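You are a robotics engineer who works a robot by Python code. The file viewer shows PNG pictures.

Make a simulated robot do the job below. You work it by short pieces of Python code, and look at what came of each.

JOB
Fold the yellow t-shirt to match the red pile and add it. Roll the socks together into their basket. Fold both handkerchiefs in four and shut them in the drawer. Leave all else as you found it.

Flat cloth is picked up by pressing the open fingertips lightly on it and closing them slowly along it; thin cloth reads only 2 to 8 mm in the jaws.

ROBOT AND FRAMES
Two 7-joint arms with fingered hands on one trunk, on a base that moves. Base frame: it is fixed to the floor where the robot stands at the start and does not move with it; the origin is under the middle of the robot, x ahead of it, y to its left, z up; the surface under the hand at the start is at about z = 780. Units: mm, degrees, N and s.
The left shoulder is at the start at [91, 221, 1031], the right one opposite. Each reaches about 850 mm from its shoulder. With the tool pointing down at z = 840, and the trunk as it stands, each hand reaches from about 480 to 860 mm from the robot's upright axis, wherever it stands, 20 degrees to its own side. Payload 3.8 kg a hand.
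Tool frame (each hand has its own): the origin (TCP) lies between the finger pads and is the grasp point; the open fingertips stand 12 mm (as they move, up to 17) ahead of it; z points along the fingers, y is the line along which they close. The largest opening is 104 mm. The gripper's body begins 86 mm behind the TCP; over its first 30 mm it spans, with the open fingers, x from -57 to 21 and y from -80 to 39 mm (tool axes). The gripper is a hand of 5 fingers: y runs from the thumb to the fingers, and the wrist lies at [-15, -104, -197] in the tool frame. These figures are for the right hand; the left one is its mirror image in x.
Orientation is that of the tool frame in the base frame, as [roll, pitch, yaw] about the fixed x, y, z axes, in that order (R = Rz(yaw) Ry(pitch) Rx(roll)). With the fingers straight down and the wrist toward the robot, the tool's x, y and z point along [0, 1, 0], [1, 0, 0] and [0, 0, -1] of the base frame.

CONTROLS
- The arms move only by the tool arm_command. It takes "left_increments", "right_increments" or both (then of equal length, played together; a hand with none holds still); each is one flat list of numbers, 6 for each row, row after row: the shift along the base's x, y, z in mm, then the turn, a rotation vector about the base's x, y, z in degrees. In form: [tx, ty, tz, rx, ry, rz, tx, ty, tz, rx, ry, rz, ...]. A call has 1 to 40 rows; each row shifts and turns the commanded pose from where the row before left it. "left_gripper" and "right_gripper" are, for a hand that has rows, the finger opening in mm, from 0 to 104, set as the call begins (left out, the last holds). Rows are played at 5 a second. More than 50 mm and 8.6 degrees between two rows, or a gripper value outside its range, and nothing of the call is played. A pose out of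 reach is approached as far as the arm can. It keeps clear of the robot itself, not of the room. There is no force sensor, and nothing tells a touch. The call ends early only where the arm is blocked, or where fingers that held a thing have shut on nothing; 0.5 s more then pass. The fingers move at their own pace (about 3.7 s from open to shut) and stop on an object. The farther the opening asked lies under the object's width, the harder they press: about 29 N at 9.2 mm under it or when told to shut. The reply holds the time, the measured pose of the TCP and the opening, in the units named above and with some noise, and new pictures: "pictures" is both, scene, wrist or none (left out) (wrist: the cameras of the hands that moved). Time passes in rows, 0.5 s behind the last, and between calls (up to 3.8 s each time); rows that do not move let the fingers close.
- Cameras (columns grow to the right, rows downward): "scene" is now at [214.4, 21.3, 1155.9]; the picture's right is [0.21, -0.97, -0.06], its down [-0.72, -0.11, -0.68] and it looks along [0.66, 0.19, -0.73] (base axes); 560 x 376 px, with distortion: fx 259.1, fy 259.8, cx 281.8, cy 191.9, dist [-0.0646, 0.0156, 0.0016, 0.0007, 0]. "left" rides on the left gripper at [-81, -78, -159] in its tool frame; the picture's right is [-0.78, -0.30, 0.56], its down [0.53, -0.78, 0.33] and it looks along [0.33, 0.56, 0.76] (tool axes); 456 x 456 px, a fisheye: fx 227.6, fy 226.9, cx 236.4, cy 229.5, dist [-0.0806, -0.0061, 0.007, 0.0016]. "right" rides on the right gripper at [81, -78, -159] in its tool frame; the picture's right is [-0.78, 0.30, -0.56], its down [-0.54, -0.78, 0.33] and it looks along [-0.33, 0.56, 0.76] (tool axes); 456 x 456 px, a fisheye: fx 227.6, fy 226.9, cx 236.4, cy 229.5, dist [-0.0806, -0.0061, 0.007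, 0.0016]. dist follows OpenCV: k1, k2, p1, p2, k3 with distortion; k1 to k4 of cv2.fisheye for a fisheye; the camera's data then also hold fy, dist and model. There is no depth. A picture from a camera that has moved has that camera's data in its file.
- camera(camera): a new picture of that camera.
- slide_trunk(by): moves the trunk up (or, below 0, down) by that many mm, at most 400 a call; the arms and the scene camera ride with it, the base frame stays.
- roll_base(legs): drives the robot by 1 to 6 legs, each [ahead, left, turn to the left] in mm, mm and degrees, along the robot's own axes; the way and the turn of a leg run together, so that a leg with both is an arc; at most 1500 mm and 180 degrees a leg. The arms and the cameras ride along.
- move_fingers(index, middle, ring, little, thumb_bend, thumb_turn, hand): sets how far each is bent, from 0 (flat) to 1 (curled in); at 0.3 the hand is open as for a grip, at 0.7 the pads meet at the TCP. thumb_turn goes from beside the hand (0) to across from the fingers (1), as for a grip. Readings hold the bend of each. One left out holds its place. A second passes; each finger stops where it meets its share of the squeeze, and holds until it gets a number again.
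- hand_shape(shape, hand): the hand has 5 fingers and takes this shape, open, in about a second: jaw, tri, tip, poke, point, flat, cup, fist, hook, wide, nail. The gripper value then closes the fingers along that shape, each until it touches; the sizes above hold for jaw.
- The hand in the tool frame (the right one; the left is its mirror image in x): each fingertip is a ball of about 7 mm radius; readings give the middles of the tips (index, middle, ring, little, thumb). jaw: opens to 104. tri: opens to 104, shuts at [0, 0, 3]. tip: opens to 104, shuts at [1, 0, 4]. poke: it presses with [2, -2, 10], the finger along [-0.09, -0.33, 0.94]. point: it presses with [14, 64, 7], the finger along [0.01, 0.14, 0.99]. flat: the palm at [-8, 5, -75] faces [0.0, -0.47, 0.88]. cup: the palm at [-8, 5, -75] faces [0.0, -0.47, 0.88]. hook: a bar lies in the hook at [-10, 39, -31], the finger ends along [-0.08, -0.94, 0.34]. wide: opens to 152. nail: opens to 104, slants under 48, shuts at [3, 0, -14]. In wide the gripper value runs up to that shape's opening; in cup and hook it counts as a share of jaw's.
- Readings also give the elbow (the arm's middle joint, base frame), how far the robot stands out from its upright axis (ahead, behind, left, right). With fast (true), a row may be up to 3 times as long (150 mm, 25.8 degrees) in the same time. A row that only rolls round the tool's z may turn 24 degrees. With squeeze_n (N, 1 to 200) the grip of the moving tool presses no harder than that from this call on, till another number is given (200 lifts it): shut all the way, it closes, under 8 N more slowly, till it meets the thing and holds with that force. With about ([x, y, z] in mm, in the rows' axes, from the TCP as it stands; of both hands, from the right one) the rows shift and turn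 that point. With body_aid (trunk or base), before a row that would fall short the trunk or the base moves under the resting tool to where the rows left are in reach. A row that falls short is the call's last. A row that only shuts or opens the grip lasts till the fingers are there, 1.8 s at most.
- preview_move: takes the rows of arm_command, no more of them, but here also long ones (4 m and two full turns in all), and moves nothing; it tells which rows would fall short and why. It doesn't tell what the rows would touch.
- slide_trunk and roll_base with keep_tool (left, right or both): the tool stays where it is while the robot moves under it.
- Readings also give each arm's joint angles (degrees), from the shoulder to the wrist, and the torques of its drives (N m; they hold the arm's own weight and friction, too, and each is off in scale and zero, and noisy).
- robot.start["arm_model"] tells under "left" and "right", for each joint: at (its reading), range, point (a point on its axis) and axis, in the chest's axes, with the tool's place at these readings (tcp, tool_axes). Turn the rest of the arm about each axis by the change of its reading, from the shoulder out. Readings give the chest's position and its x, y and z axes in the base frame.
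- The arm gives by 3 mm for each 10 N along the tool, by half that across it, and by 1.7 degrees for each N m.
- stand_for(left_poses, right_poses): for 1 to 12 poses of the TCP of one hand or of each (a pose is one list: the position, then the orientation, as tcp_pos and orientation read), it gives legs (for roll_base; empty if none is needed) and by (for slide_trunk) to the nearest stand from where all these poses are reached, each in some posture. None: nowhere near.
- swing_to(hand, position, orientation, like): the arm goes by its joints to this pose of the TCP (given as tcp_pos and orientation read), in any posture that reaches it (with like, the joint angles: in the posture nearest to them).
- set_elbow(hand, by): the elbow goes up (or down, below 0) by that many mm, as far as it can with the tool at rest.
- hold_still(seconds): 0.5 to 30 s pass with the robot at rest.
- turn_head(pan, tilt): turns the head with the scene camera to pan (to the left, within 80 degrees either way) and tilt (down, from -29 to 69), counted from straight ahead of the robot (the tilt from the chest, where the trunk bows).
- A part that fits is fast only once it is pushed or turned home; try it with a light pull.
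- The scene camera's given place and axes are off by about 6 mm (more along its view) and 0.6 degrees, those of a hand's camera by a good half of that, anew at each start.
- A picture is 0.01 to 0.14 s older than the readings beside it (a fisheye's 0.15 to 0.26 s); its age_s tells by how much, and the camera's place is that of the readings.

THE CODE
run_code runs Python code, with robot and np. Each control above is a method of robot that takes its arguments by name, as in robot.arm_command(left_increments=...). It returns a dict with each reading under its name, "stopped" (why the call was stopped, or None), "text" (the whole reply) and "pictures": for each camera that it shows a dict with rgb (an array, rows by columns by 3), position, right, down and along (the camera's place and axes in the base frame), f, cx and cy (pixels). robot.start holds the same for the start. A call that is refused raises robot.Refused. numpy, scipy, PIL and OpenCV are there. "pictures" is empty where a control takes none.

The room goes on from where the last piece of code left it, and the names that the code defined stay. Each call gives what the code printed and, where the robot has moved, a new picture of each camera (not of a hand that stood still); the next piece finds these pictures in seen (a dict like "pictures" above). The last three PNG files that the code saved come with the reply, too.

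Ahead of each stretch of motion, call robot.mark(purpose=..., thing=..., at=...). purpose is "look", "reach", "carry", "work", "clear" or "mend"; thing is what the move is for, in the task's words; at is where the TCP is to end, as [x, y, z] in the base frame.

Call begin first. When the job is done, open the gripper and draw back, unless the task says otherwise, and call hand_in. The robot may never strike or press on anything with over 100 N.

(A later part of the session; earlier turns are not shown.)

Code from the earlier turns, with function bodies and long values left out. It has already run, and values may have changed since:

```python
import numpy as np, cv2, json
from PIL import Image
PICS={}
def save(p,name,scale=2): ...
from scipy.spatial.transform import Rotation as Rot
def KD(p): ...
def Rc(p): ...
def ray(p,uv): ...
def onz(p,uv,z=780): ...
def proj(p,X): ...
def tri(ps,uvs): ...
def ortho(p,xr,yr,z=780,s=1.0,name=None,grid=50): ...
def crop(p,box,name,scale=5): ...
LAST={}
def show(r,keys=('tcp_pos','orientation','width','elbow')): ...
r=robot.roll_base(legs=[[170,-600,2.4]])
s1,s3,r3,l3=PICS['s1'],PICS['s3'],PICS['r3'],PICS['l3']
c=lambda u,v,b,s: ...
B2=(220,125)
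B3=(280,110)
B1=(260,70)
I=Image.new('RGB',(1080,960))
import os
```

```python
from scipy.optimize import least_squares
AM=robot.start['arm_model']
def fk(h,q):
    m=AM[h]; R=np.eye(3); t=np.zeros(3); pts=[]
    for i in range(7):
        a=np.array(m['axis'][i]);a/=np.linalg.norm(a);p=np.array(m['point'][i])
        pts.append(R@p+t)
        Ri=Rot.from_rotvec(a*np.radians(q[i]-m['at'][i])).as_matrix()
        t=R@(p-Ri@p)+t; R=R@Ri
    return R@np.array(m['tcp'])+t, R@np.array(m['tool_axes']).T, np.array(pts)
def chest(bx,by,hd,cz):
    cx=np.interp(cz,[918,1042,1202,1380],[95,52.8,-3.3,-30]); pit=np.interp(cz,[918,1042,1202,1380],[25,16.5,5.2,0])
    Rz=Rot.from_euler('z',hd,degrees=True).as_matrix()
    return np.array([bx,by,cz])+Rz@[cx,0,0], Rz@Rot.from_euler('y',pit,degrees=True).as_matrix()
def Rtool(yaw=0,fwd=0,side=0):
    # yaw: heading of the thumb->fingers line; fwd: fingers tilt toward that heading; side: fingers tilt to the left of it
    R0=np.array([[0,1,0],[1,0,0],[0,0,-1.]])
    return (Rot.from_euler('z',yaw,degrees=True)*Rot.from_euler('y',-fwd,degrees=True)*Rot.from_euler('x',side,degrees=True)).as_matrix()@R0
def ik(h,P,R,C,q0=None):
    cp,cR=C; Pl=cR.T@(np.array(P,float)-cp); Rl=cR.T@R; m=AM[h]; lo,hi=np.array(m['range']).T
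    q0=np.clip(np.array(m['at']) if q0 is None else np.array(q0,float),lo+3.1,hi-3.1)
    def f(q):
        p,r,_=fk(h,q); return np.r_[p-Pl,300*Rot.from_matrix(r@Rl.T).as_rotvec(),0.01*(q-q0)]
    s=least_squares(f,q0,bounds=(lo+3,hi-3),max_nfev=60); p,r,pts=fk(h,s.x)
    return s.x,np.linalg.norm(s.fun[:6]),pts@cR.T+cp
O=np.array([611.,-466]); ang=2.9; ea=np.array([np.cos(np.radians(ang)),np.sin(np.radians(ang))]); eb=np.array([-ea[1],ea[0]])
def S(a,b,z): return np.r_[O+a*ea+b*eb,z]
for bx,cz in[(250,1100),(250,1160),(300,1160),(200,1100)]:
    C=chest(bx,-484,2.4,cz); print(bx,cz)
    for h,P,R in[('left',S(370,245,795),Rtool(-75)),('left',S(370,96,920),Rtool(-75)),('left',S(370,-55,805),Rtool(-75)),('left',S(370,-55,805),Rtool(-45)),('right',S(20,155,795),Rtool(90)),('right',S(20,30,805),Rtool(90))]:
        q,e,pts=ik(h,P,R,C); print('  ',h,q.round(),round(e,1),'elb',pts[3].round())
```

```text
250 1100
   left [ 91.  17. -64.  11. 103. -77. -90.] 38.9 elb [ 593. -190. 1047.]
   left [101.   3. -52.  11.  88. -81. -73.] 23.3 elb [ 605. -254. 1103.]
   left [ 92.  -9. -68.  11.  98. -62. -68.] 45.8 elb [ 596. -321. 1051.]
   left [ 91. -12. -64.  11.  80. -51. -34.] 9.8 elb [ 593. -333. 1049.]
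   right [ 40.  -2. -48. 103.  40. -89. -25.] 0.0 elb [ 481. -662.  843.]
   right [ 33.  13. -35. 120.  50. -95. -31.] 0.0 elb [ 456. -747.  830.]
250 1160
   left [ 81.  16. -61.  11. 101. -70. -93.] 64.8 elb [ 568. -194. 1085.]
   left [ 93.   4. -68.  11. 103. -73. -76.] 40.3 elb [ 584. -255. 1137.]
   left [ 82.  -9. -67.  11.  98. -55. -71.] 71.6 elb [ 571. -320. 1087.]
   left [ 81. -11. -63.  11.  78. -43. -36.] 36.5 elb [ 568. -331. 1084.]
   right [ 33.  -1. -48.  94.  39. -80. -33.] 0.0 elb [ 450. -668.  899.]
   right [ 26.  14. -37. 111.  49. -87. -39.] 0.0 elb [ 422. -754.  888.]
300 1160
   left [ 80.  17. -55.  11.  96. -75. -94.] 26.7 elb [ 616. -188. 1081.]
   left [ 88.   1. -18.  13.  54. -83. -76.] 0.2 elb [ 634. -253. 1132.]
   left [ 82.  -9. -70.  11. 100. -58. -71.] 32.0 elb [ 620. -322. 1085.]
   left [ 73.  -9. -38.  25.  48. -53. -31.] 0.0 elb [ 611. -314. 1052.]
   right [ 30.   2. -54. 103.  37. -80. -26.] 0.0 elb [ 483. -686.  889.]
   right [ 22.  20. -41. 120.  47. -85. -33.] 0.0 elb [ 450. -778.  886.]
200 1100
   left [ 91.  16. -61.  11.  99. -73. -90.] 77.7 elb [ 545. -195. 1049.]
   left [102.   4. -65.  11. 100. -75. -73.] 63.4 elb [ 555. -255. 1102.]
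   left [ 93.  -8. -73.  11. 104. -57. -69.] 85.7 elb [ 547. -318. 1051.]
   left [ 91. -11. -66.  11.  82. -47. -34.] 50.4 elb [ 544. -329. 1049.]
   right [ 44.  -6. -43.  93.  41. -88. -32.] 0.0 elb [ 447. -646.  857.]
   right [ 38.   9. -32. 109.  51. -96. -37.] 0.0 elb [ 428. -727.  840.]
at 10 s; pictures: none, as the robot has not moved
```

```python
def ike(h,P,R,C,ez=930,q0=None):
    cp,cR=C; Pl=cR.T@(np.array(P,float)-cp); Rl=cR.T@R; m=AM[h]; lo,hi=np.array(m['range']).T
    q0=np.clip(np.array(m['at']) if q0 is None else np.array(q0,float),lo+3.1,hi-3.1)
    def f(q):
        p,r,pts=fk(h,q); z=(cR@pts[3]+cp)[2]
        return np.r_[p-Pl,300*Rot.from_matrix(r@Rl.T).as_rotvec(),0.01*(q-q0),0.05*max(0,ez-z)]
    s=least_squares(f,q0,bounds=(lo+3,hi-3),max_nfev=80); p,r,pts=fk(h,s.x)
    return s.x,np.linalg.norm(s.fun[:6]),pts@cR.T+cp
for bx,by,hd,cz in[(310,-484,2.4,1100),(270,-484,-15,1100),(280,-450,-15,1120),(260,-450,-25,1120)]:
    C=chest(bx,by,hd,cz); print(bx,by,hd,cz)
    for h,P,R in[('left',S(360,245,795),Rtool(-65)),('left',S(360,96,920),Rtool(-70)),('left',S(360,-55,805),Rtool(-75)),('right',S(25,155,795),Rtool(90)),('right',S(25,96,860),Rtool(90)),('right',S(25,30,805),Rtool(90))]:
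        q,e,pts=ike(h,P,R,C); print('  ',h,q.round(),round(e,1),'elb',pts[3].round())
```

```text
310 -484 2.4 1100
   left [ 67.  26. -23.  50.  68. -85. -66.] 0.0 elb [ 602. -134.  959.]
   left [ 78.  14. -27.  57.  64. -93. -49.] 0.0 elb [ 642. -193.  998.]
   left [ 78.  -7. -30.  33.  55. -75. -58.] 0.0 elb [ 647. -299.  996.]
   right [ 67.  15. -78. 112.  57. -67.   3.] 0.0 elb [ 632. -737.  929.]
   right [ 65.  22. -65. 124.  63. -78.   1.] 0.0 elb [ 623. -776.  929.]
   right [ 58.  38. -66. 130.  64. -69.  -8.] 0.0 elb [ 582. -853.  929.]
270 -484 -15 1100
   left [ 53.  44.  -7.  58.  72. -86. -65.] 0.0 elb [ 603. -137.  950.]
   left [ 69.  35. -17.  67.  68. -95. -47.] 0.0 elb [ 650. -190.  982.]
   left [ 69.  17. -26.  53.  60. -79. -51.] 0.0 elb [ 656. -281.  956.]
   right [ 66.  -7. -77.  90.  64. -69. -18.] 0.0 elb [ 526. -715.  929.]
   right [ 66.  -0. -66. 101.  67. -81. -18.] 0.0 elb [ 523. -751.  929.]
   right [ 66.  15. -72. 107.  72. -72. -23.] 0.0 elb [ 501. -824.  929.]
280 -450 -15 1120
   left [ 48.  42.  -8.  62.  71. -83. -62.] 0.0 elb [ 600. -108.  955.]
   left [ 66.  33. -19.  69.  67. -91. -44.] 0.0 elb [ 652. -166.  990.]
   left [ 68.  14. -30.  48.  60. -74. -50.] 0.0 elb [ 660. -265.  979.]
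   right [ 61.  -0. -76.  95.  62. -70. -21.] 0.0 elb [ 512. -710.  929.]
   right [ 60.   6. -64. 106.  66. -82. -21.] 0.0 elb [ 505. -742.  929.]
   right [ 58.  20. -68. 110.  71. -73. -29.] 0.0 elb [ 475. -808.  929.]
260 -450 -25 1120
   left [ 35.  50.   6.  64.  75. -83. -63.] 0.0 elb [ 600. -114.  957.]
   left [ 57.  45. -10.  73.  71. -91. -43.] 0.0 elb [ 653. -166.  987.]
   left [ 61.  26. -22.  57.  62. -76. -48.] 0.0 elb [ 663. -262.  962.]
   right [ 58. -14. -74.  82.  62. -73. -33.] 0.0 elb [ 454. -676.  929.]
   right [ 58.  -9. -64.  93.  64. -86. -32.] 0.0 elb [ 452. -706.  929.]
   right [ 60.   6. -69.  96.  72. -77. -38.] 0.0 elb [ 432. -775.  929.]
at 10 s; pictures: none, as the robot has not moved
```

```python
CMD={}
def Rof(o): return Rot.from_euler('xyz',o,degrees=True).as_matrix()
def sync(r,hands=('left','right')):
    for h in hands: CMD[h]=(np.array(r[h+'_tcp_pos'],float),Rof(r[h+'_orientation']))
def goto_base(x,y,hd,**k):
    bx,by,bh=LAST['robot x, y, heading']; a=np.radians(bh); d=np.array([x-bx,y-by])
    ah=d@[np.cos(a),np.sin(a)]; lf=d@[-np.sin(a),np.cos(a)]
    r=robot.roll_base(legs=[[float(ah),float(lf),float(hd-bh)]],**k); show(r); sync(r); return r
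def seg(A,B,n,ease=False):
    (p0,R0),(p1,R1)=A,B; rv=Rot.from_matrix(R1@R0.T).as_rotvec(); out=[]
    for i in range(1,n+1):
        s=i/n
        if ease: s=0.5*s+0.5*(3*s*s-2*s**3)
        out.append((p0+(np.array(p1)-p0)*s,Rot.from_rotvec(rv*s).as_matrix()@R0))
    return out
def nrows(A,B,v=35,w=6.5):
    return max(1,int(np.ceil(max(np.linalg.norm(np.array(B[0])-A[0])/v,np.degrees(Rot.from_matrix(B[1]@A[1].T).magnitude())/w))))
def rows(h,poses):
    p,R=CMD[h]; out=[]
    for P,Q in poses:
        out+=list(np.array(P)-p)+list(np.degrees(Rot.from_matrix(Q@R.T).as_rotvec())); p,R=np.array(P,float),Q
    return [round(float(x),3) for x in out]
def play(L=None,R=None,gl=None,gr=None,preview=False,quiet=False,**k):
    a={}
    if L is not None and R is not None:
        n=max(len(L),len(R)); L=list(L)+[L[-1]]*(n-len(L)); R=list(R)+[R[-1]]*(n-len(R))
    if L is not None: a['left_increments']=rows('left',L)
    if R is not None: a['right_increments']=rows('right',R)
    if preview:
        r=robot.preview_move(**a); print(r['text']); return r
    if gl is not None: a['left_gripper']=gl
    if gr is not None: a['right_gripper']=gr
    r=robot.arm_command(**a,**k)
    if L is not None: CMD['left']=(np.array(L[-1][0],float),L[-1][1])
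    if R is not None: CMD['right']=(np.array(R[-1][0],float),R[-1][1])
    if quiet: LAST.update({k:v for k,v in r.items() if k not in('pictures','text')})
    else: show(r)
    if r['stopped']: print('STOPPED',r['text'])
    return r
def both(Lp,Rp,v=35,w=6.5,ease=True):
    n=max(nrows(CMD['left'],Lp,v,w),nrows(CMD['right'],Rp,v,w))
    return seg(CMD['left'],Lp,n,ease),seg(CMD['right'],Rp,n,ease)
robot.mark(purpose='reach',thing='yellow t-shirt',at=[975,-200,830])
r=goto_base(300,-484,2.4)
r=robot.slide_trunk(by=-95); show(r); sync(r); print(r['chest axes'],r['stands out'])
r=robot.turn_head(pan=0,tilt=36); save(r['pictures']['scene'],'s4')
L,R=both((S(358,240,830),Rtool(-65)),(S(28,150,830),Rtool(95)))
play(L,R,preview=True)
```

```text
t 12.7 stopped: None
  left [806.5, -163.8, 1049.6] [-179.9, 0.1, 92.6] 103.8 [455.9, -31.9, 1065.1]
  right [890.9, -653.4, 976.2] [179.6, -0.2, 92.5] 103.8 [533.0, -769.0, 984.9]
  base [298.2, -482.7, 2.5] chest [293.8, -481.3, 1202.2] [-274.0, 183.0]
t 14.4 stopped: None
  left [806.4, -163.9, 956.0] [-179.7, 0.0, 92.7] 103.8 [472.1, -26.0, 957.1]
  right [890.7, -652.9, 882.7] [179.4, -0.2, 92.5] 103.8 [549.1, -769.0, 870.1]
  base [298.2, -482.8, 2.5] chest [326.2, -479.8, 1103.3] [-179.0, 278.0]
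[[0.9788, 0.0419, -0.2004], [-0.0427, 0.9991, 0.0001], [0.2002, 0.0085, 0.9797]] [660.0, 390.0, 530.0, 360.0]
every row is in reach
left fingertips at the last pose, as now bent (base frame): [[976.0, -263.0, 826.0], [992.0, -257.0, 825.0], [1008.0, -250.0, 829.0], [1020.0, -241.0, 848.0], [933.0, -154.0, 826.0]]
right fingertips at the last pose, as now bent (base frame): [[621.0, -258.0, 826.0], [637.0, -255.0, 825.0], [654.0, -254.0, 829.0], [669.0, -255.0, 848.0], [637.0, -374.0, 827.0]]
at 16 s; pictures: scene, right, left, s4.png
```

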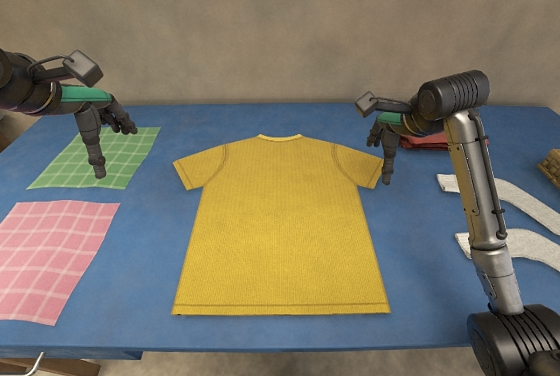

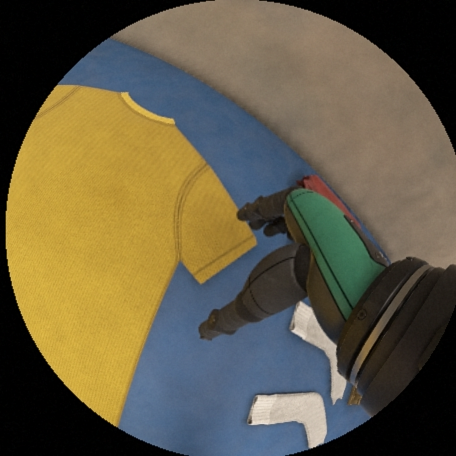

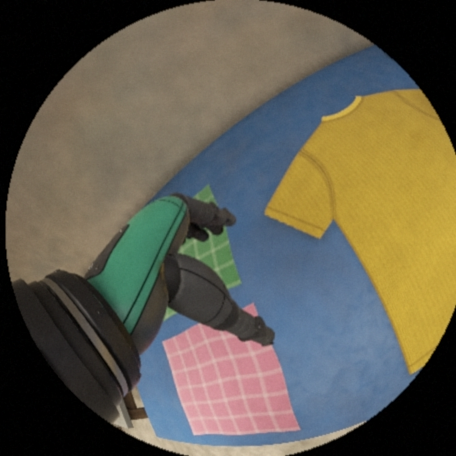

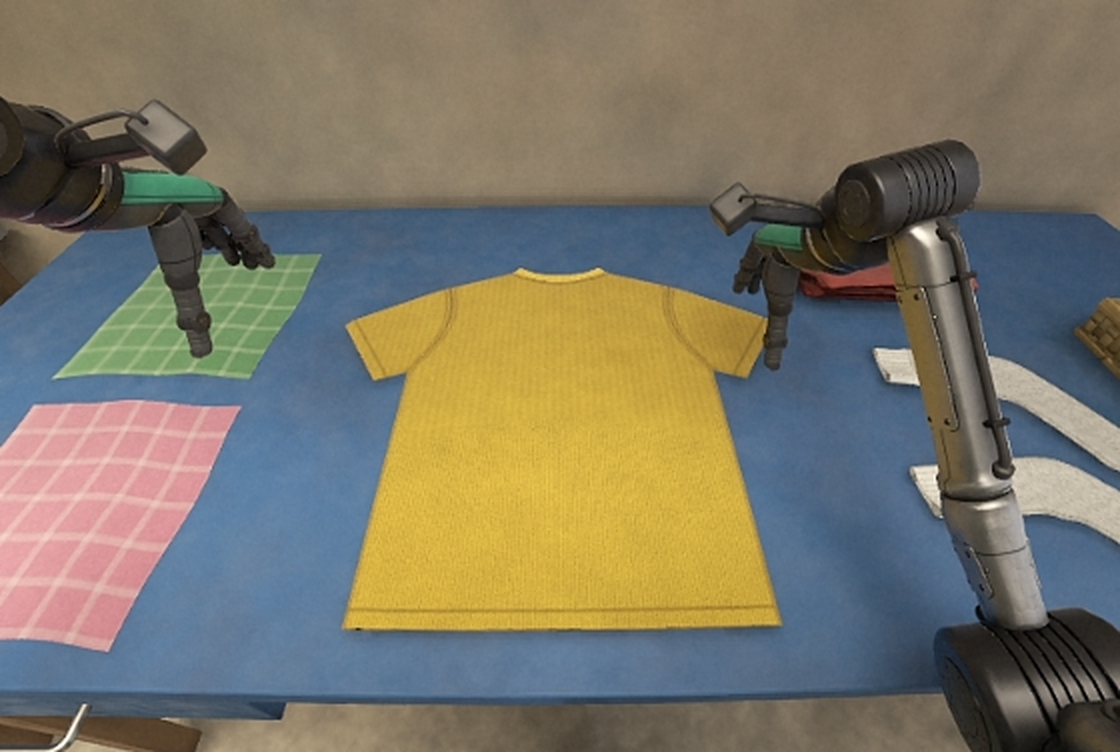

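```python
PICS['r4']=seen['right'];PICS['l4']=seen['left']; s4,r4,l4=PICS['s4'],PICS['r4'],PICS['l4']
def multi(ps,xr,yr,z,s,name,grid=50,cols=None):
    ims=[]
    for p in ps:
        ortho(p,xr,yr,z=z,s=s,name='_t',grid=grid); ims.append(Image.open('_t.png').copy())
    os.remove('_t.png'); w,h=ims[0].size; cols=cols or len(ims); I=Image.new('RGB',(w*cols,h*((len(ims)+cols-1)//cols)))
    for i,im in enumerate(ims): I.paste(im,((i%cols)*w,(i//cols)*h))
    I.save(name+'.png')
multi([s4,l4,r4],(560,1160),(-780,-130),778,1.0,'m4',cols=2)
print(tri([s4,l4],[[172.5,162.5],[264.5,213]]),tri([s4,l4],[[186.5,190],[321,238]]),tri([s4,l4],[[171.5,314.5],[410.5,373]]))
print(tri([s4,r4],[[373.5,188.5],[201.5,284]]),tri([s4,r4,l4],[[299.5,134],[174,119],[361,96]]))
```

```text
(array([ 981.50487814, -154.39688317,  766.01271342]), [4.5, 4.5]) (array([ 873.49543104, -228.72868133,  777.82431111]), [4.2, 4.2]) (array([ 597.91254343, -284.11300222,  780.52353494]), [3.0, 3.0])
(array([ 904.66437563, -671.30317109,  773.3534491 ]), [3.0, 3.0]) (array([1099.07969224, -493.15892995,  789.12332534]), [5.0, 7.6, 5.1])
at 16 s; pictures: m4.png
```

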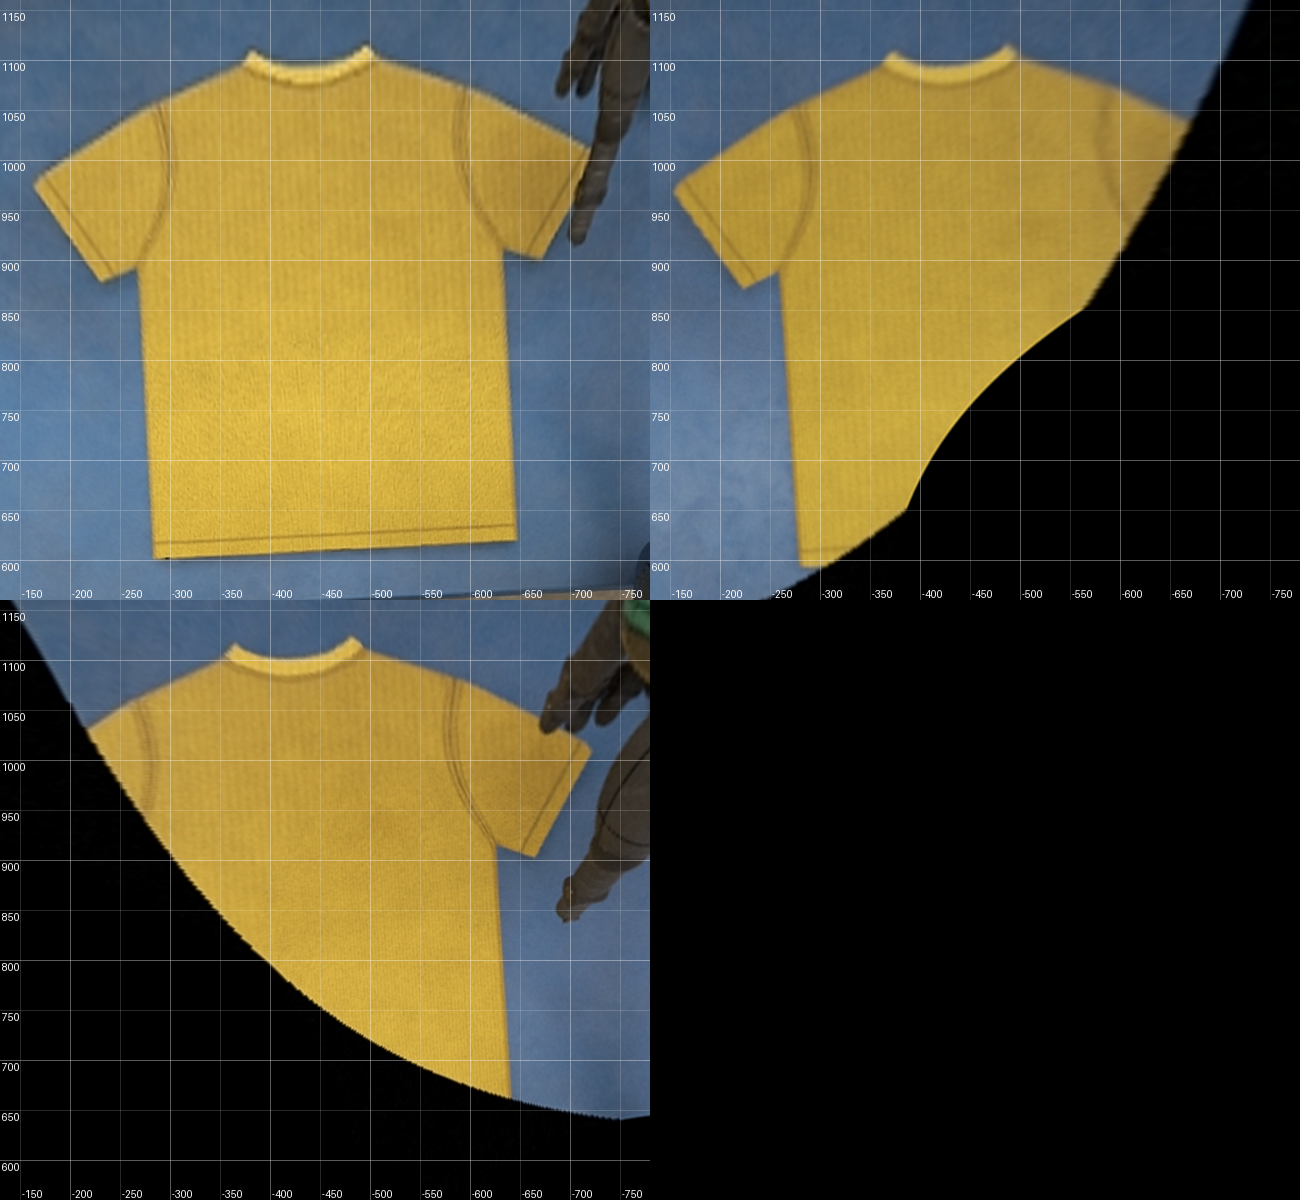

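```python
O=np.array([610.,-463])
robot.mark(purpose='reach',thing='yellow t-shirt, left sleeve and hem corner',at=[971,-215,800])
L,R=both((np.array([970,-213,830.]),Rtool(-60)),(S(30,140,850),Rtool(95)))
r=play(L,R,gl=56,gr=56)
print(r['left_fingertips'],r['right_fingertips'],r['left_joint angles'],r['right_joint angles'])
```

```text
t 19.0 stopped: None
  left [970.8, -212.4, 827.6] [179.6, 0.0, 29.8] 56.0 [605.1, -141.0, 989.9]
  right [633.8, -321.8, 847.9] [-179.8, 0.1, -175.0] 56.0 [584.1, -702.8, 888.9]
  base [298.1, -482.8, 2.5] chest [326.9, -479.5, 1102.9] [-179.0, 278.0]
[[-6.0, 34.6, 4.1], [11.0, 35.3, 3.5], [25.8, 35.8, 0.1], [41.9, 37.8, -12.2], [0.1, -36.7, 3.2]] [[6.1, 35.3, 4.4], [-11.0, 35.8, 3.7], [-26.5, 35.5, 0.1], [-42.7, 38.1, -12.8], [0.2, -35.8, 2.7]] [73.6, 23.9, -28.1, 44.4, 69.2, -81.9, -61.3] [53.8, 7.6, -57.6, 111.9, 56.1, -86.4, -13.1]
at 19 s; pictures: scene, right, left
```

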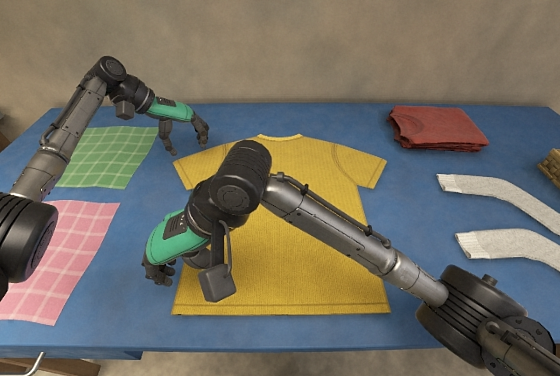

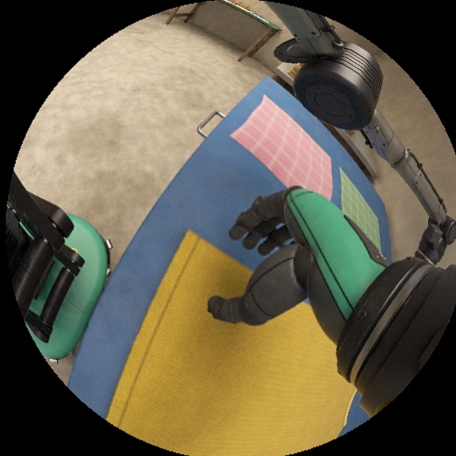

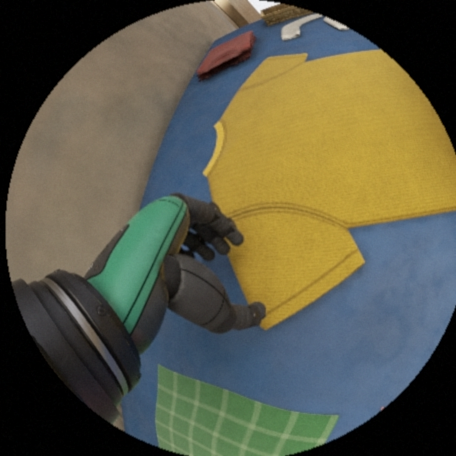

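```python
PICS['r5']=seen['right'];PICS['l5']=seen['left'];PICS['s5']=seen['scene']; s5,r5,l5=PICS['s5'],PICS['r5'],PICS['l5']
print(tri([l4,l5],[[264.5,213],[266,330]]),tri([l4,l5],[[321,238],[364.5,263]]),tri([l4,l5],[[333,220],[349,228]]))
print(onz(l5,[[266,330],[364.5,263]],778).round(),onz(r5,[[187.5,229]],778).round())
print(tri([l4,r5],[[410.5,373],[187.5,229]]))
multi([s5],(980,1320),(-1080,-720),812,2.0,'pile')
crop(s5,(375,90,505,165),'c5',8)
for h,p in(('left',l5),('right',r5)):
    P=np.array(LAST[h+'_tcp_pos']);Rr=Rof(LAST[h+'_orientation']);T=P+np.array(LAST[h+'_fingertips'])@Rr.T
    print(h,T.round(),proj(p,T).round())
```

```text
(array([ 949.41386507, -162.7944382 ,  805.91305747]), [0.0, 0.0]) (array([ 868.5416167 , -226.16554266,  782.03998693]), [0.0, 0.0]) (array([ 882.30445889, -257.73202695,  788.32800547]), [0.8, 0.8])
[[ 963. -160.  778.]
 [ 869. -227.  778.]] [[ 591. -276.  778.]]
(array([ 592.82403754, -279.89113989,  779.96201306]), [3.4, 3.4])
left [[ 983. -245.  824.]
 [ 998. -238.  824.]
 [1011. -231.  828.]
 [1026. -224.  840.]
 [ 953. -181.  824.]] [[236. 237.]
 [221. 245.]
 [208. 251.]
 [188. 254.]
 [255. 310.]]
right [[ 625. -287.  843.]
 [ 642. -285.  844.]
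 [ 657. -284.  848.]
 [ 673. -280.  861.]
 [ 637. -357.  845.]] [[238. 236.]
 [252. 245.]
 [266. 252.]
 [287. 255.]
 [218. 309.]]
at 19 s; pictures: pile.png, c5.png
```

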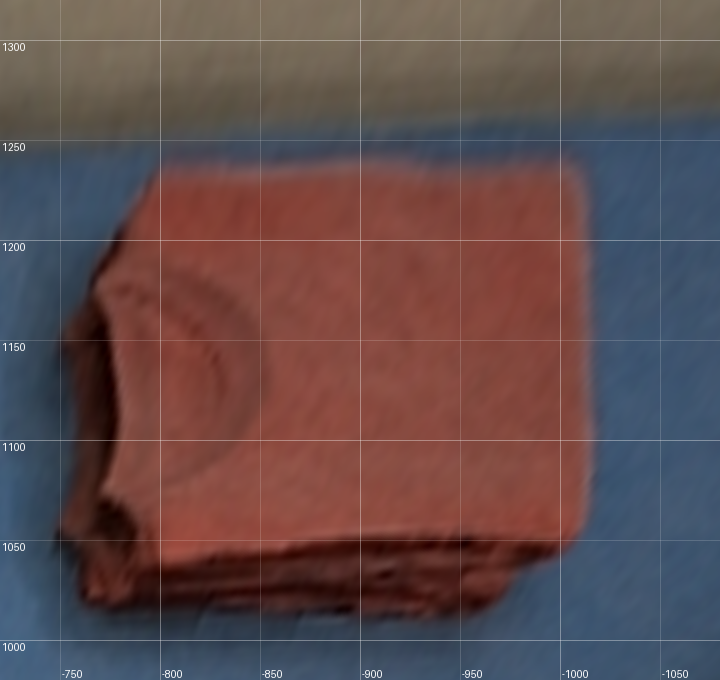

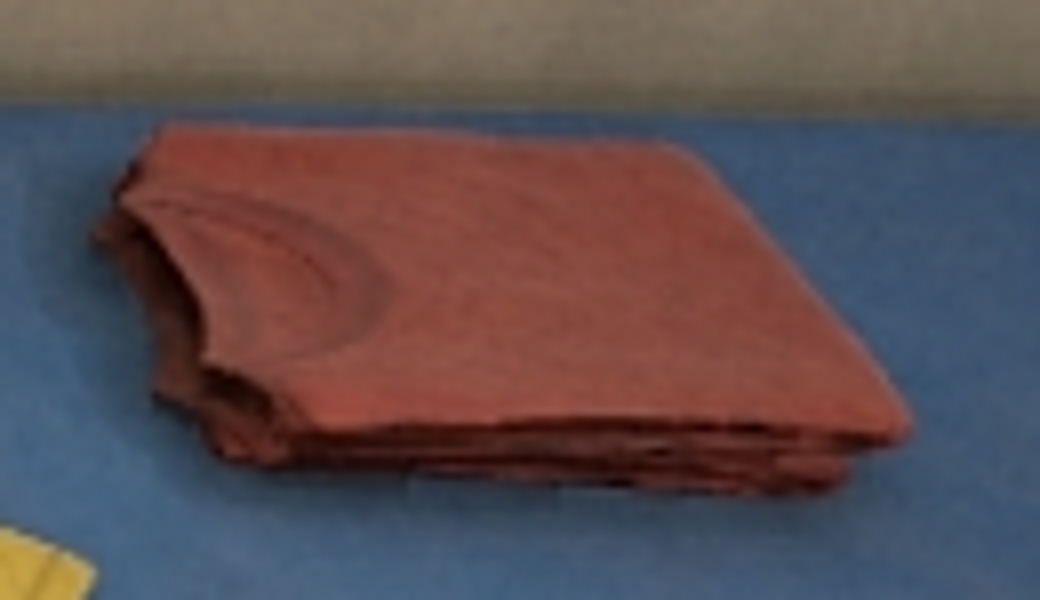

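```python
def jac(h,r):
    q=np.array(r[h+'_joint angles']); cR=np.array(r['chest axes']).T; p0,R0,_=fk(h,q); J=[]
    for i in range(7):
        d=q.copy(); d[i]+=0.1; p,Rr,_=fk(h,d); J.append(np.r_[cR@(p-p0)/1000,cR@Rot.from_matrix(Rr@R0.T).as_rotvec()]/np.radians(0.1))
    return np.array(J)
def feel(r,ref=None):
    for h in('left','right'):
        s=''
        if ref is not None:
            J=jac(h,r)[:,:3]; dt=np.array(r[h+'_joint torques'])-ref[h+'_joint torques']; W=np.array([1,1,1,1,3,3,3.])
            F=-np.linalg.lstsq(J*W[:,None],dt*W,rcond=None)[0]; s='F~'+str(F.round(1))
        print(h,'cmd',CMD[h][0].round(1),'err',(np.array(r[h+'_tcp_pos'])-CMD[h][0]).round(1),'w',r[h+'_width'],'tipz',np.array(r[h+'_fingertips'])[:,2],'tau',r[h+'_joint torques'],s)
r=robot.set_elbow(hand='right',by=45); show(r)
PL=np.array([963,-216,802.]); PR=np.array([628,-319,802.])
L,R=both((PL,Rtool(-60)),(PR,Rtool(95)),v=15)
ref=play(L,R); feel(ref)
for z in(797,793):
    r=play([(np.r_[PL[:2],z],Rtool(-60))],[(np.r_[PR[:2],z],Rtool(95))],quiet=True); feel(r,ref)
```

```text
t 19.9 stopped: None
  left [970.4, -212.0, 828.0] [179.9, 0.0, 29.8] 56.0 [605.1, -141.1, 992.0]
  right [633.3, -321.5, 848.2] [-179.9, 0.0, -175.1] 56.0 [615.0, -729.0, 930.2]
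  base [298.1, -482.8, 2.5] chest [326.4, -479.4, 1103.7] [-179.0, 278.0]
t 21.1 stopped: None
  left [963.5, -215.7, 800.0] [-180.0, 0.0, 29.8] 56.0 [596.0, -139.1, 975.1]
  right [628.9, -319.4, 800.4] [-179.8, 0.0, -175.1] 56.0 [600.9, -735.0, 911.8]
  base [298.2, -482.8, 2.5] chest [326.8, -479.5, 1103.6] [-179.0, 278.0]
left cmd [ 963. -216.  802.] err [ 0.5  0.3 -2. ] w 56.0 tipz [  4.1   3.5   0.1 -12.2   3.2] tau [13.45, 1.7, 4.11, 4.44, 0.55, 0.34, 0.15] 
right cmd [ 628. -319.  802.] err [ 0.9 -0.4 -1.6] w 56.0 tipz [  4.4   3.7   0.1 -12.8   2.7] tau [9.23, -2.09, 5.1, 4.9, -0.05, 0.87, -0.08] 
left cmd [ 963. -216.  797.] err [ 0.4  0.6 -1.6] w 56.0 tipz [  4.1   3.5   0.1 -12.2   3.2] tau [13.86, 1.37, 3.68, 4.78, 0.43, 0.29, 0.07] F~[-0.   0.1 -0.2]
right cmd [ 628. -319.  797.] err [ 1.1 -0.2 -1.1] w 56.0 tipz [  4.4   3.7   0.1 -12.8   2.7] tau [9.29, -2.24, 4.96, 4.41, -0.06, 0.78, -0.09] F~[-0.1 -0.1  0.5]
left cmd [ 963. -216.  793.] err [ 0.5  0.1 -0.8] w 56.0 tipz [  4.1   3.5   0.1 -12.2   3.2] tau [12.67, 0.98, 3.41, 4.14, 0.37, 0.11, 0.09] F~[0.5 0.6 1.5]
right cmd [ 628. -319.  793.] err [1.1 0.4 2.2] w 56.0 tipz [  4.4   3.1   0.1 -12.8   2.7] tau [7.93, -1.39, 2.84, 3.07, -0.2, 0.04, -0.11] F~[0.4 0.4 5.9]
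at 22 s; pictures: scene, right, left
```

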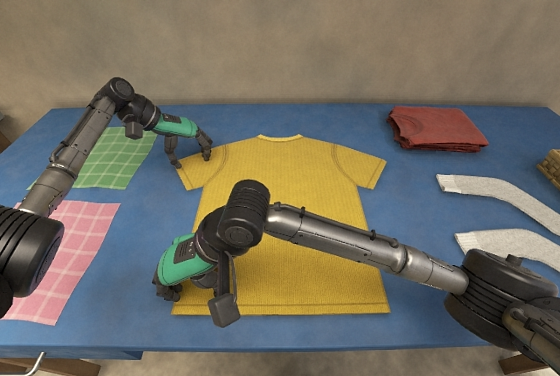

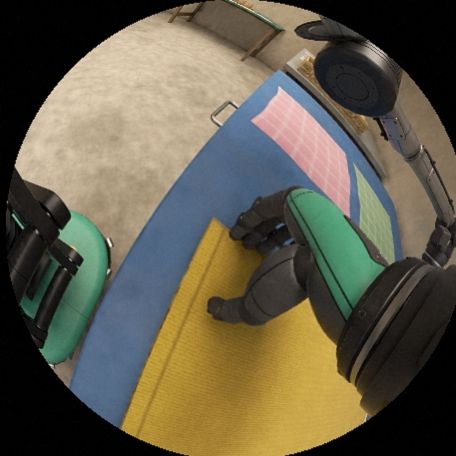

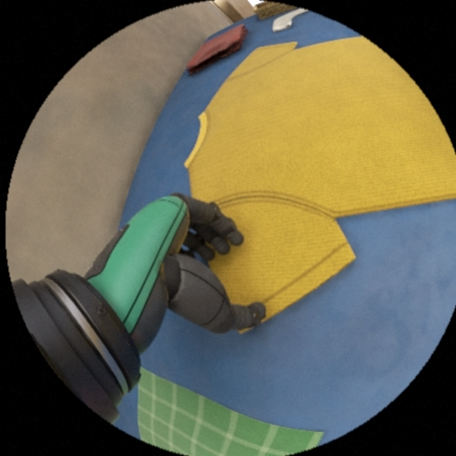

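```python
robot.mark(purpose='work',thing='yellow t-shirt, fold the left side in',at=[975,-520,810])
r=play([(np.r_[PL[:2],789],Rtool(-60,1))],[(np.r_[PR[:2],792.5],Rtool(95,1))],quiet=True); feel(r,ref)
r=play([CMD['left']]*11,[CMD['right']]*11,gl=0,gr=0,pictures='wrist'); feel(r,ref); print(r['left_fingertips'],r['right_fingertips'])
for h in('left','right'): crop(r['pictures'][h],(150,170,330,350),'g'+h,4)
```

```text
left cmd [ 963. -216.  789.] err [0.4 0.3 3. ] w 56.3 tipz [  4.1   3.5   0.1 -12.2   3.2] tau [11.2, 1.1, 2.18, 3.28, 0.14, 0.18, 0.02] F~[-0.3  0.6  4.6]
right cmd [ 628.  -319.   792.5] err [ 0.1 -0.2  2.7] w 56.0 tipz [  4.4   4.2   0.1 -12.8   3.4] tau [7.36, -0.52, 2.48, 2.68, -0.24, 0.07, -0.1] F~[ 0.1 -0.1  7.7]
t 27.9 stopped: None
  left [963.6, -216.4, 792.1] [178.7, -0.3, 29.9] 0.0 [593.9, -140.2, 970.1]
  right [629.1, -319.6, 794.7] [179.5, 0.3, -175.1] 0.0 [598.0, -738.2, 908.9]
  base [298.1, -482.8, 2.5] chest [325.4, -480.0, 1103.6] [-179.0, 278.0]
left cmd [ 963. -216.  789.] err [ 0.6 -0.4  3.1] w 0.0 tipz [  4.1   4.    1.1 -12.    3.3] tau [10.38, 1.27, 2.08, 3.15, 0.03, 0.22, -0.05] F~[-0.7  0.5  5.8]
right cmd [ 628.  -319.   792.5] err [ 1.1 -0.6  2.2] w 0.0 tipz [  2.9   4.    1.  -11.4   1.9] tau [7.12, -1.51, 2.64, 3.55, 0.03, 0.28, -0.09] F~[ 1.3 -0.8  6.4]
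[[-7.7, 0.8, 4.1], [9.8, 1.1, 4.0], [27.6, -0.9, 1.1], [42.7, 1.8, -12.0], [0.2, -10.3, 3.3]] [[6.1, -0.5, 2.9], [-10.0, 0.6, 4.0], [-27.3, 0.1, 1.0], [-41.6, 0.9, -11.4], [1.5, -13.8, 1.9]]
at 28 s; pictures: scene, right, left, gleft.png, gright.png
```

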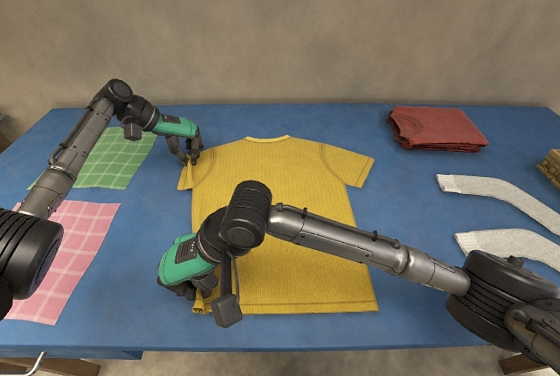

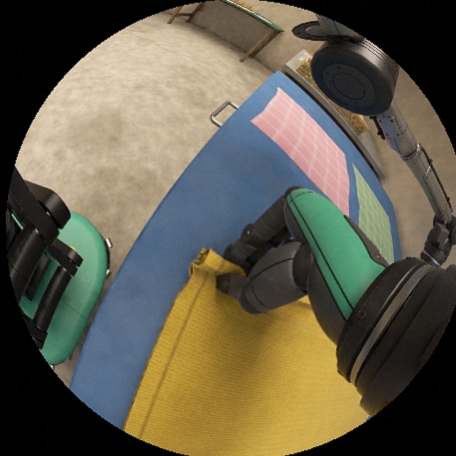

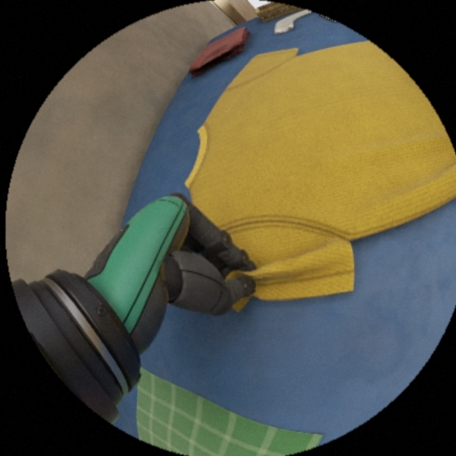

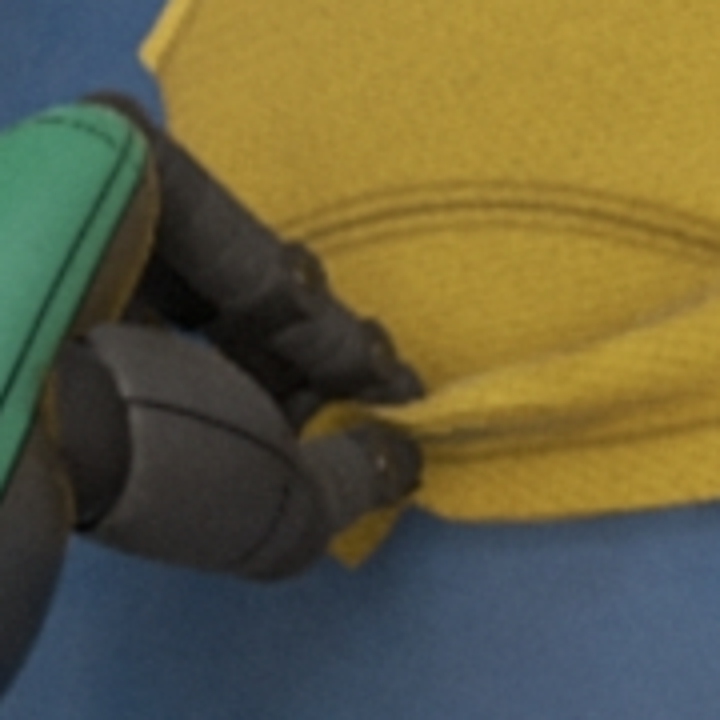

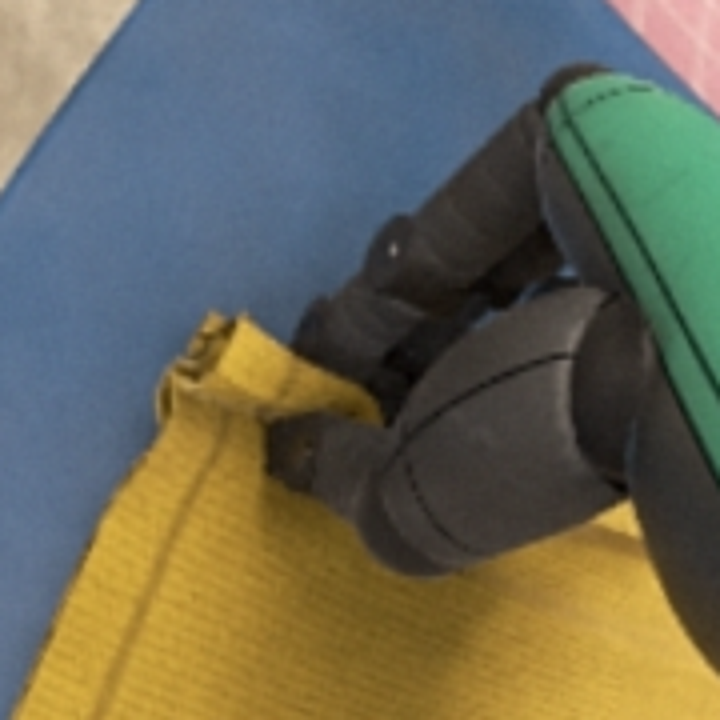

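```python
multi([seen['scene']],(560,1160),(-780,-130),780,1.6,'m')
```

```text
at 28 s; pictures: m.png
```

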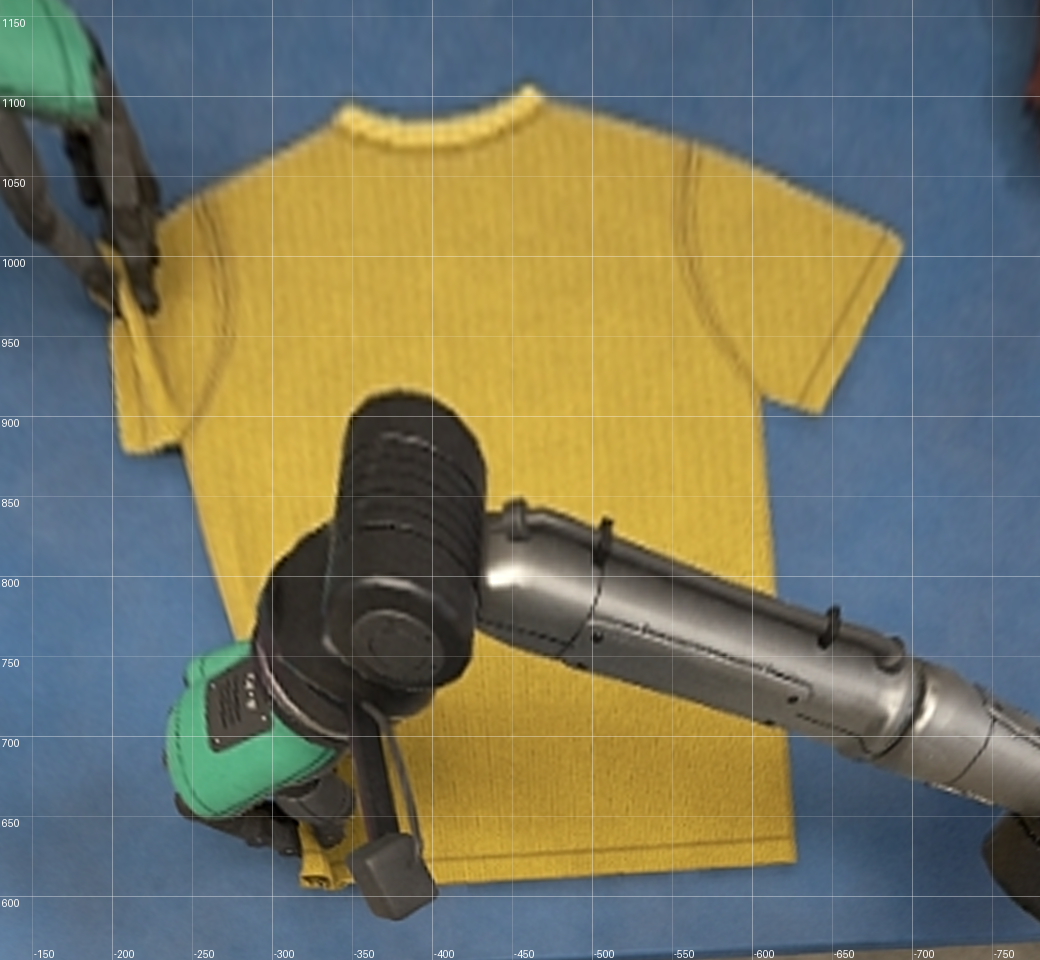

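```python
def setframe(o,a):
    global O,ang,ea,eb
    O=np.array(o,float);ang=a;ea=np.array([np.cos(np.radians(a)),np.sin(np.radians(a))]); eb=np.array([-ea[1],ea[0]])
def AB(p): d=np.array(p[:2])-O; return np.array([d@ea,d@eb])
setframe([605.7,-445.5],4.6)
def arc(P0,P1,h,n,R0,R1):
    out=[];P0=np.array(P0,float);P1=np.array(P1,float); rv=Rot.from_matrix(R1@R0.T).as_rotvec()
    for i in range(1,n+1):
        t=i/n; th=np.pi*t; s=0.75*(1-np.cos(th))/2+0.25*t
        P=P0+(P1-P0)*s; P[2]+=h*np.sin(th); out.append((P,Rot.from_rotvec(rv*s).as_matrix()@R0))
    return out
L=arc(CMD['left'][0],S(375,-6,810),88,16,CMD['left'][1],Rtool(-85,-12))
R=arc(CMD['right'][0],S(33,58,806),26,16,CMD['right'][1],Rtool(95,20))
pv=play(L,R,preview=True)
if 'every row' in pv['text']:
    r=play(L[:8],R[:8],pictures='both'); save(r['pictures']['scene'],'a1',2); feel(r,ref)
```

```text
left hand would fall short: row 12, 13, 14, 15 (row 12: the arm is stretched; short by 8.0 mm and 1.0 degrees; the last pose is in reach with the trunk moved by -50.0 mm; with body_aid the robot looks for a place from which the rows are in reach)
left fingertips at the last pose, as now bent (base frame): [[974.0, -422.0, 805.0], [991.0, -420.0, 805.0], [1007.0, -417.0, 808.0], [1024.0, -422.0, 820.0], [980.0, -409.0, 808.0]]
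right fingertips at the last pose, as now bent (base frame): [[628.0, -384.0, 802.0], [644.0, -383.0, 801.0], [661.0, -382.0, 804.0], [677.0, -384.0, 816.0], [635.0, -397.0, 798.0]]
at 28 s; pictures: scene
```

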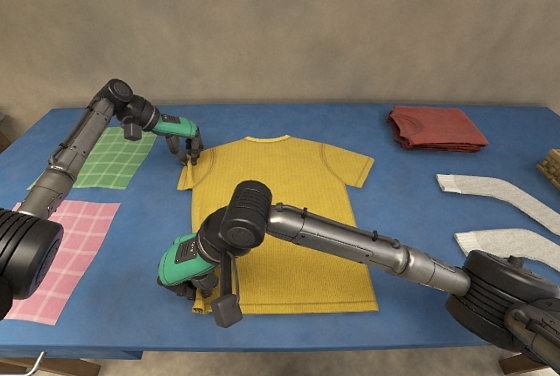

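```python
L=arc(CMD['left'][0],S(375,-6,810),88,16,CMD['left'][1],Rtool(-72,-5))
pv=play(L,R,preview=True)
if 'every row' in pv['text']:
    r=play(L[:9],R[:9],pictures='both'); save(r['pictures']['scene'],'a1',2); feel(r,ref)
```

```text
every row is in reach
left fingertips at the last pose, as now bent (base frame): [[974.0, -424.0, 805.0], [990.0, -418.0, 805.0], [1006.0, -412.0, 808.0], [1022.0, -410.0, 820.0], [977.0, -410.0, 807.0]]
right fingertips at the last pose, as now bent (base frame): [[628.0, -384.0, 802.0], [644.0, -383.0, 801.0], [661.0, -382.0, 804.0], [677.0, -384.0, 816.0], [635.0, -397.0, 798.0]]
t 30.6 stopped: None
  left [973.8, -336.9, 886.2] [-177.8, -0.1, 22.7] 0.0 [631.8, -197.0, 1014.9]
  right [632.1, -357.7, 824.4] [168.0, 0.1, -175.0] 0.0 [570.8, -801.9, 903.1]
  base [298.1, -482.8, 2.6] chest [326.5, -479.5, 1103.5] [-179.0, 278.0]
left cmd [ 973.  -336.9  887.7] err [ 0.8  0.  -1.5] w 0.0 tipz [  4.1   3.7   1.1 -12.    3.3] tau [14.49, 0.15, 4.29, 4.97, 0.43, 0.41, 0.04] F~[-0.5  0.9 -0.9]
right cmd [ 631.5 -357.9  825.9] err [ 0.6  0.2 -1.5] w 0.0 tipz [  2.9   4.    1.  -11.4   1.7] tau [9.15, -0.4, 5.17, 4.86, 0.26, 0.81, -0.06] F~[ 0.5  2.5 -1. ]
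at 31 s; pictures: scene, right, left, a1.png
```

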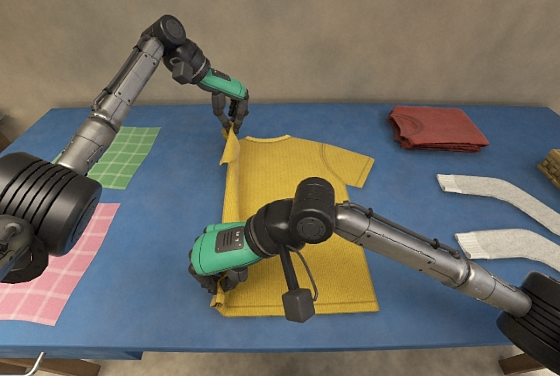

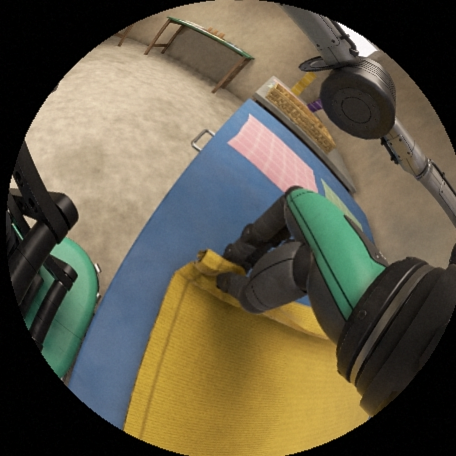

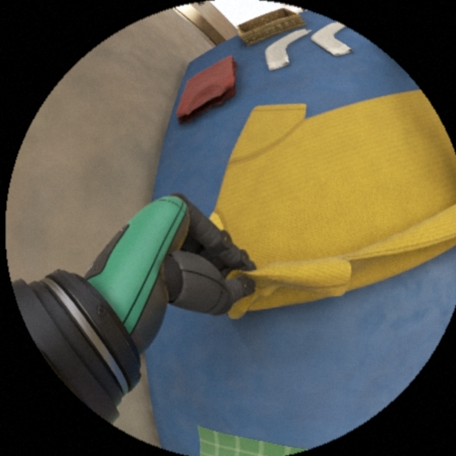

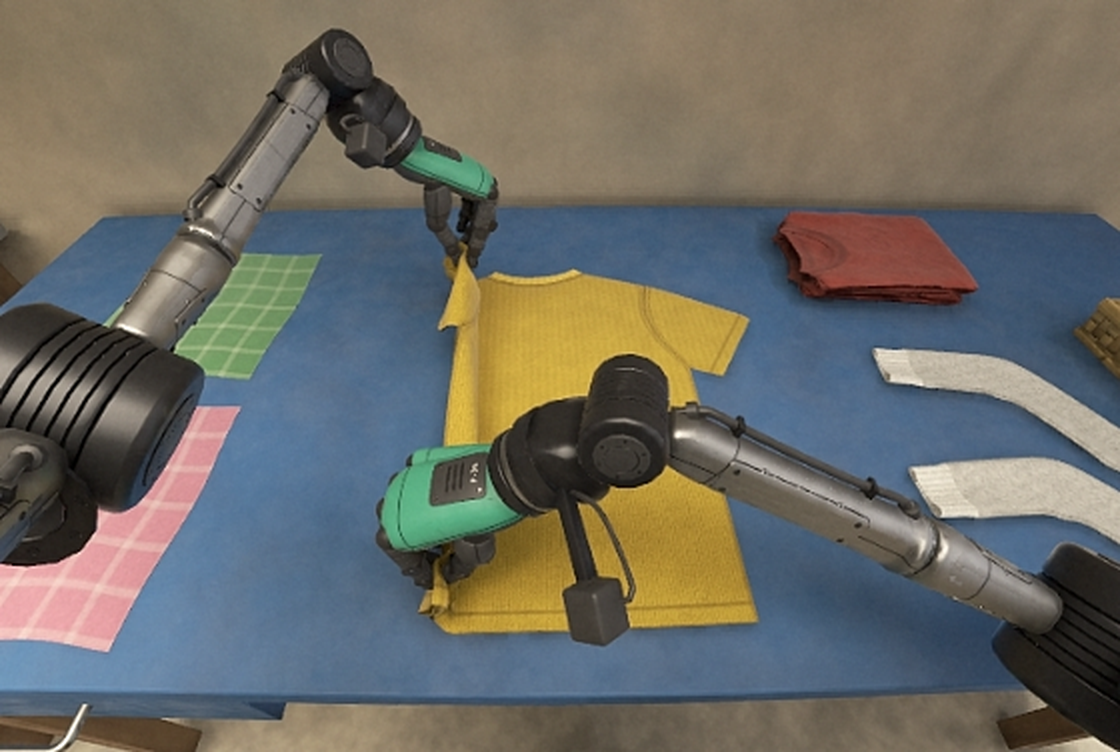

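```python
r=play(L[9:],R[9:],pictures='both'); feel(r,ref)
multi([r['pictures'][k] for k in('scene','left','right')],(560,1160),(-720,-280),784,1.1,'m')
```

```text
t 38.2 stopped: None
  left [980.4, -420.7, 808.5] [-175.2, 0.3, 17.9] 0.0 [643.9, -287.1, 1048.8]
  right [634.9, -385.3, 804.4] [160.4, 0.1, -175.0] 0.0 [533.9, -845.1, 897.2]
  base [298.1, -482.8, 2.5] chest [326.6, -479.3, 1103.5] [-179.0, 278.0]
left cmd [ 980.  -421.4  810. ] err [ 0.4  0.7 -1.5] w 0.0 tipz [  3.8   3.7   1.1 -12.    3.3] tau [15.38, -0.38, 1.64, 4.61, 0.4, 0.09, -0.05] F~[ 1.1  0.2 -1.9]
right cmd [ 633.9 -385.   806. ] err [ 1.  -0.3 -1.6] w 0.0 tipz [  4.5   4.    1.  -11.4   1.7] tau [7.79, 0.3, 4.26, 5.25, 0.31, 0.71, -0.04] F~[1.7 2.6 0.2]
at 38 s; pictures: scene, right, left, m.png
```

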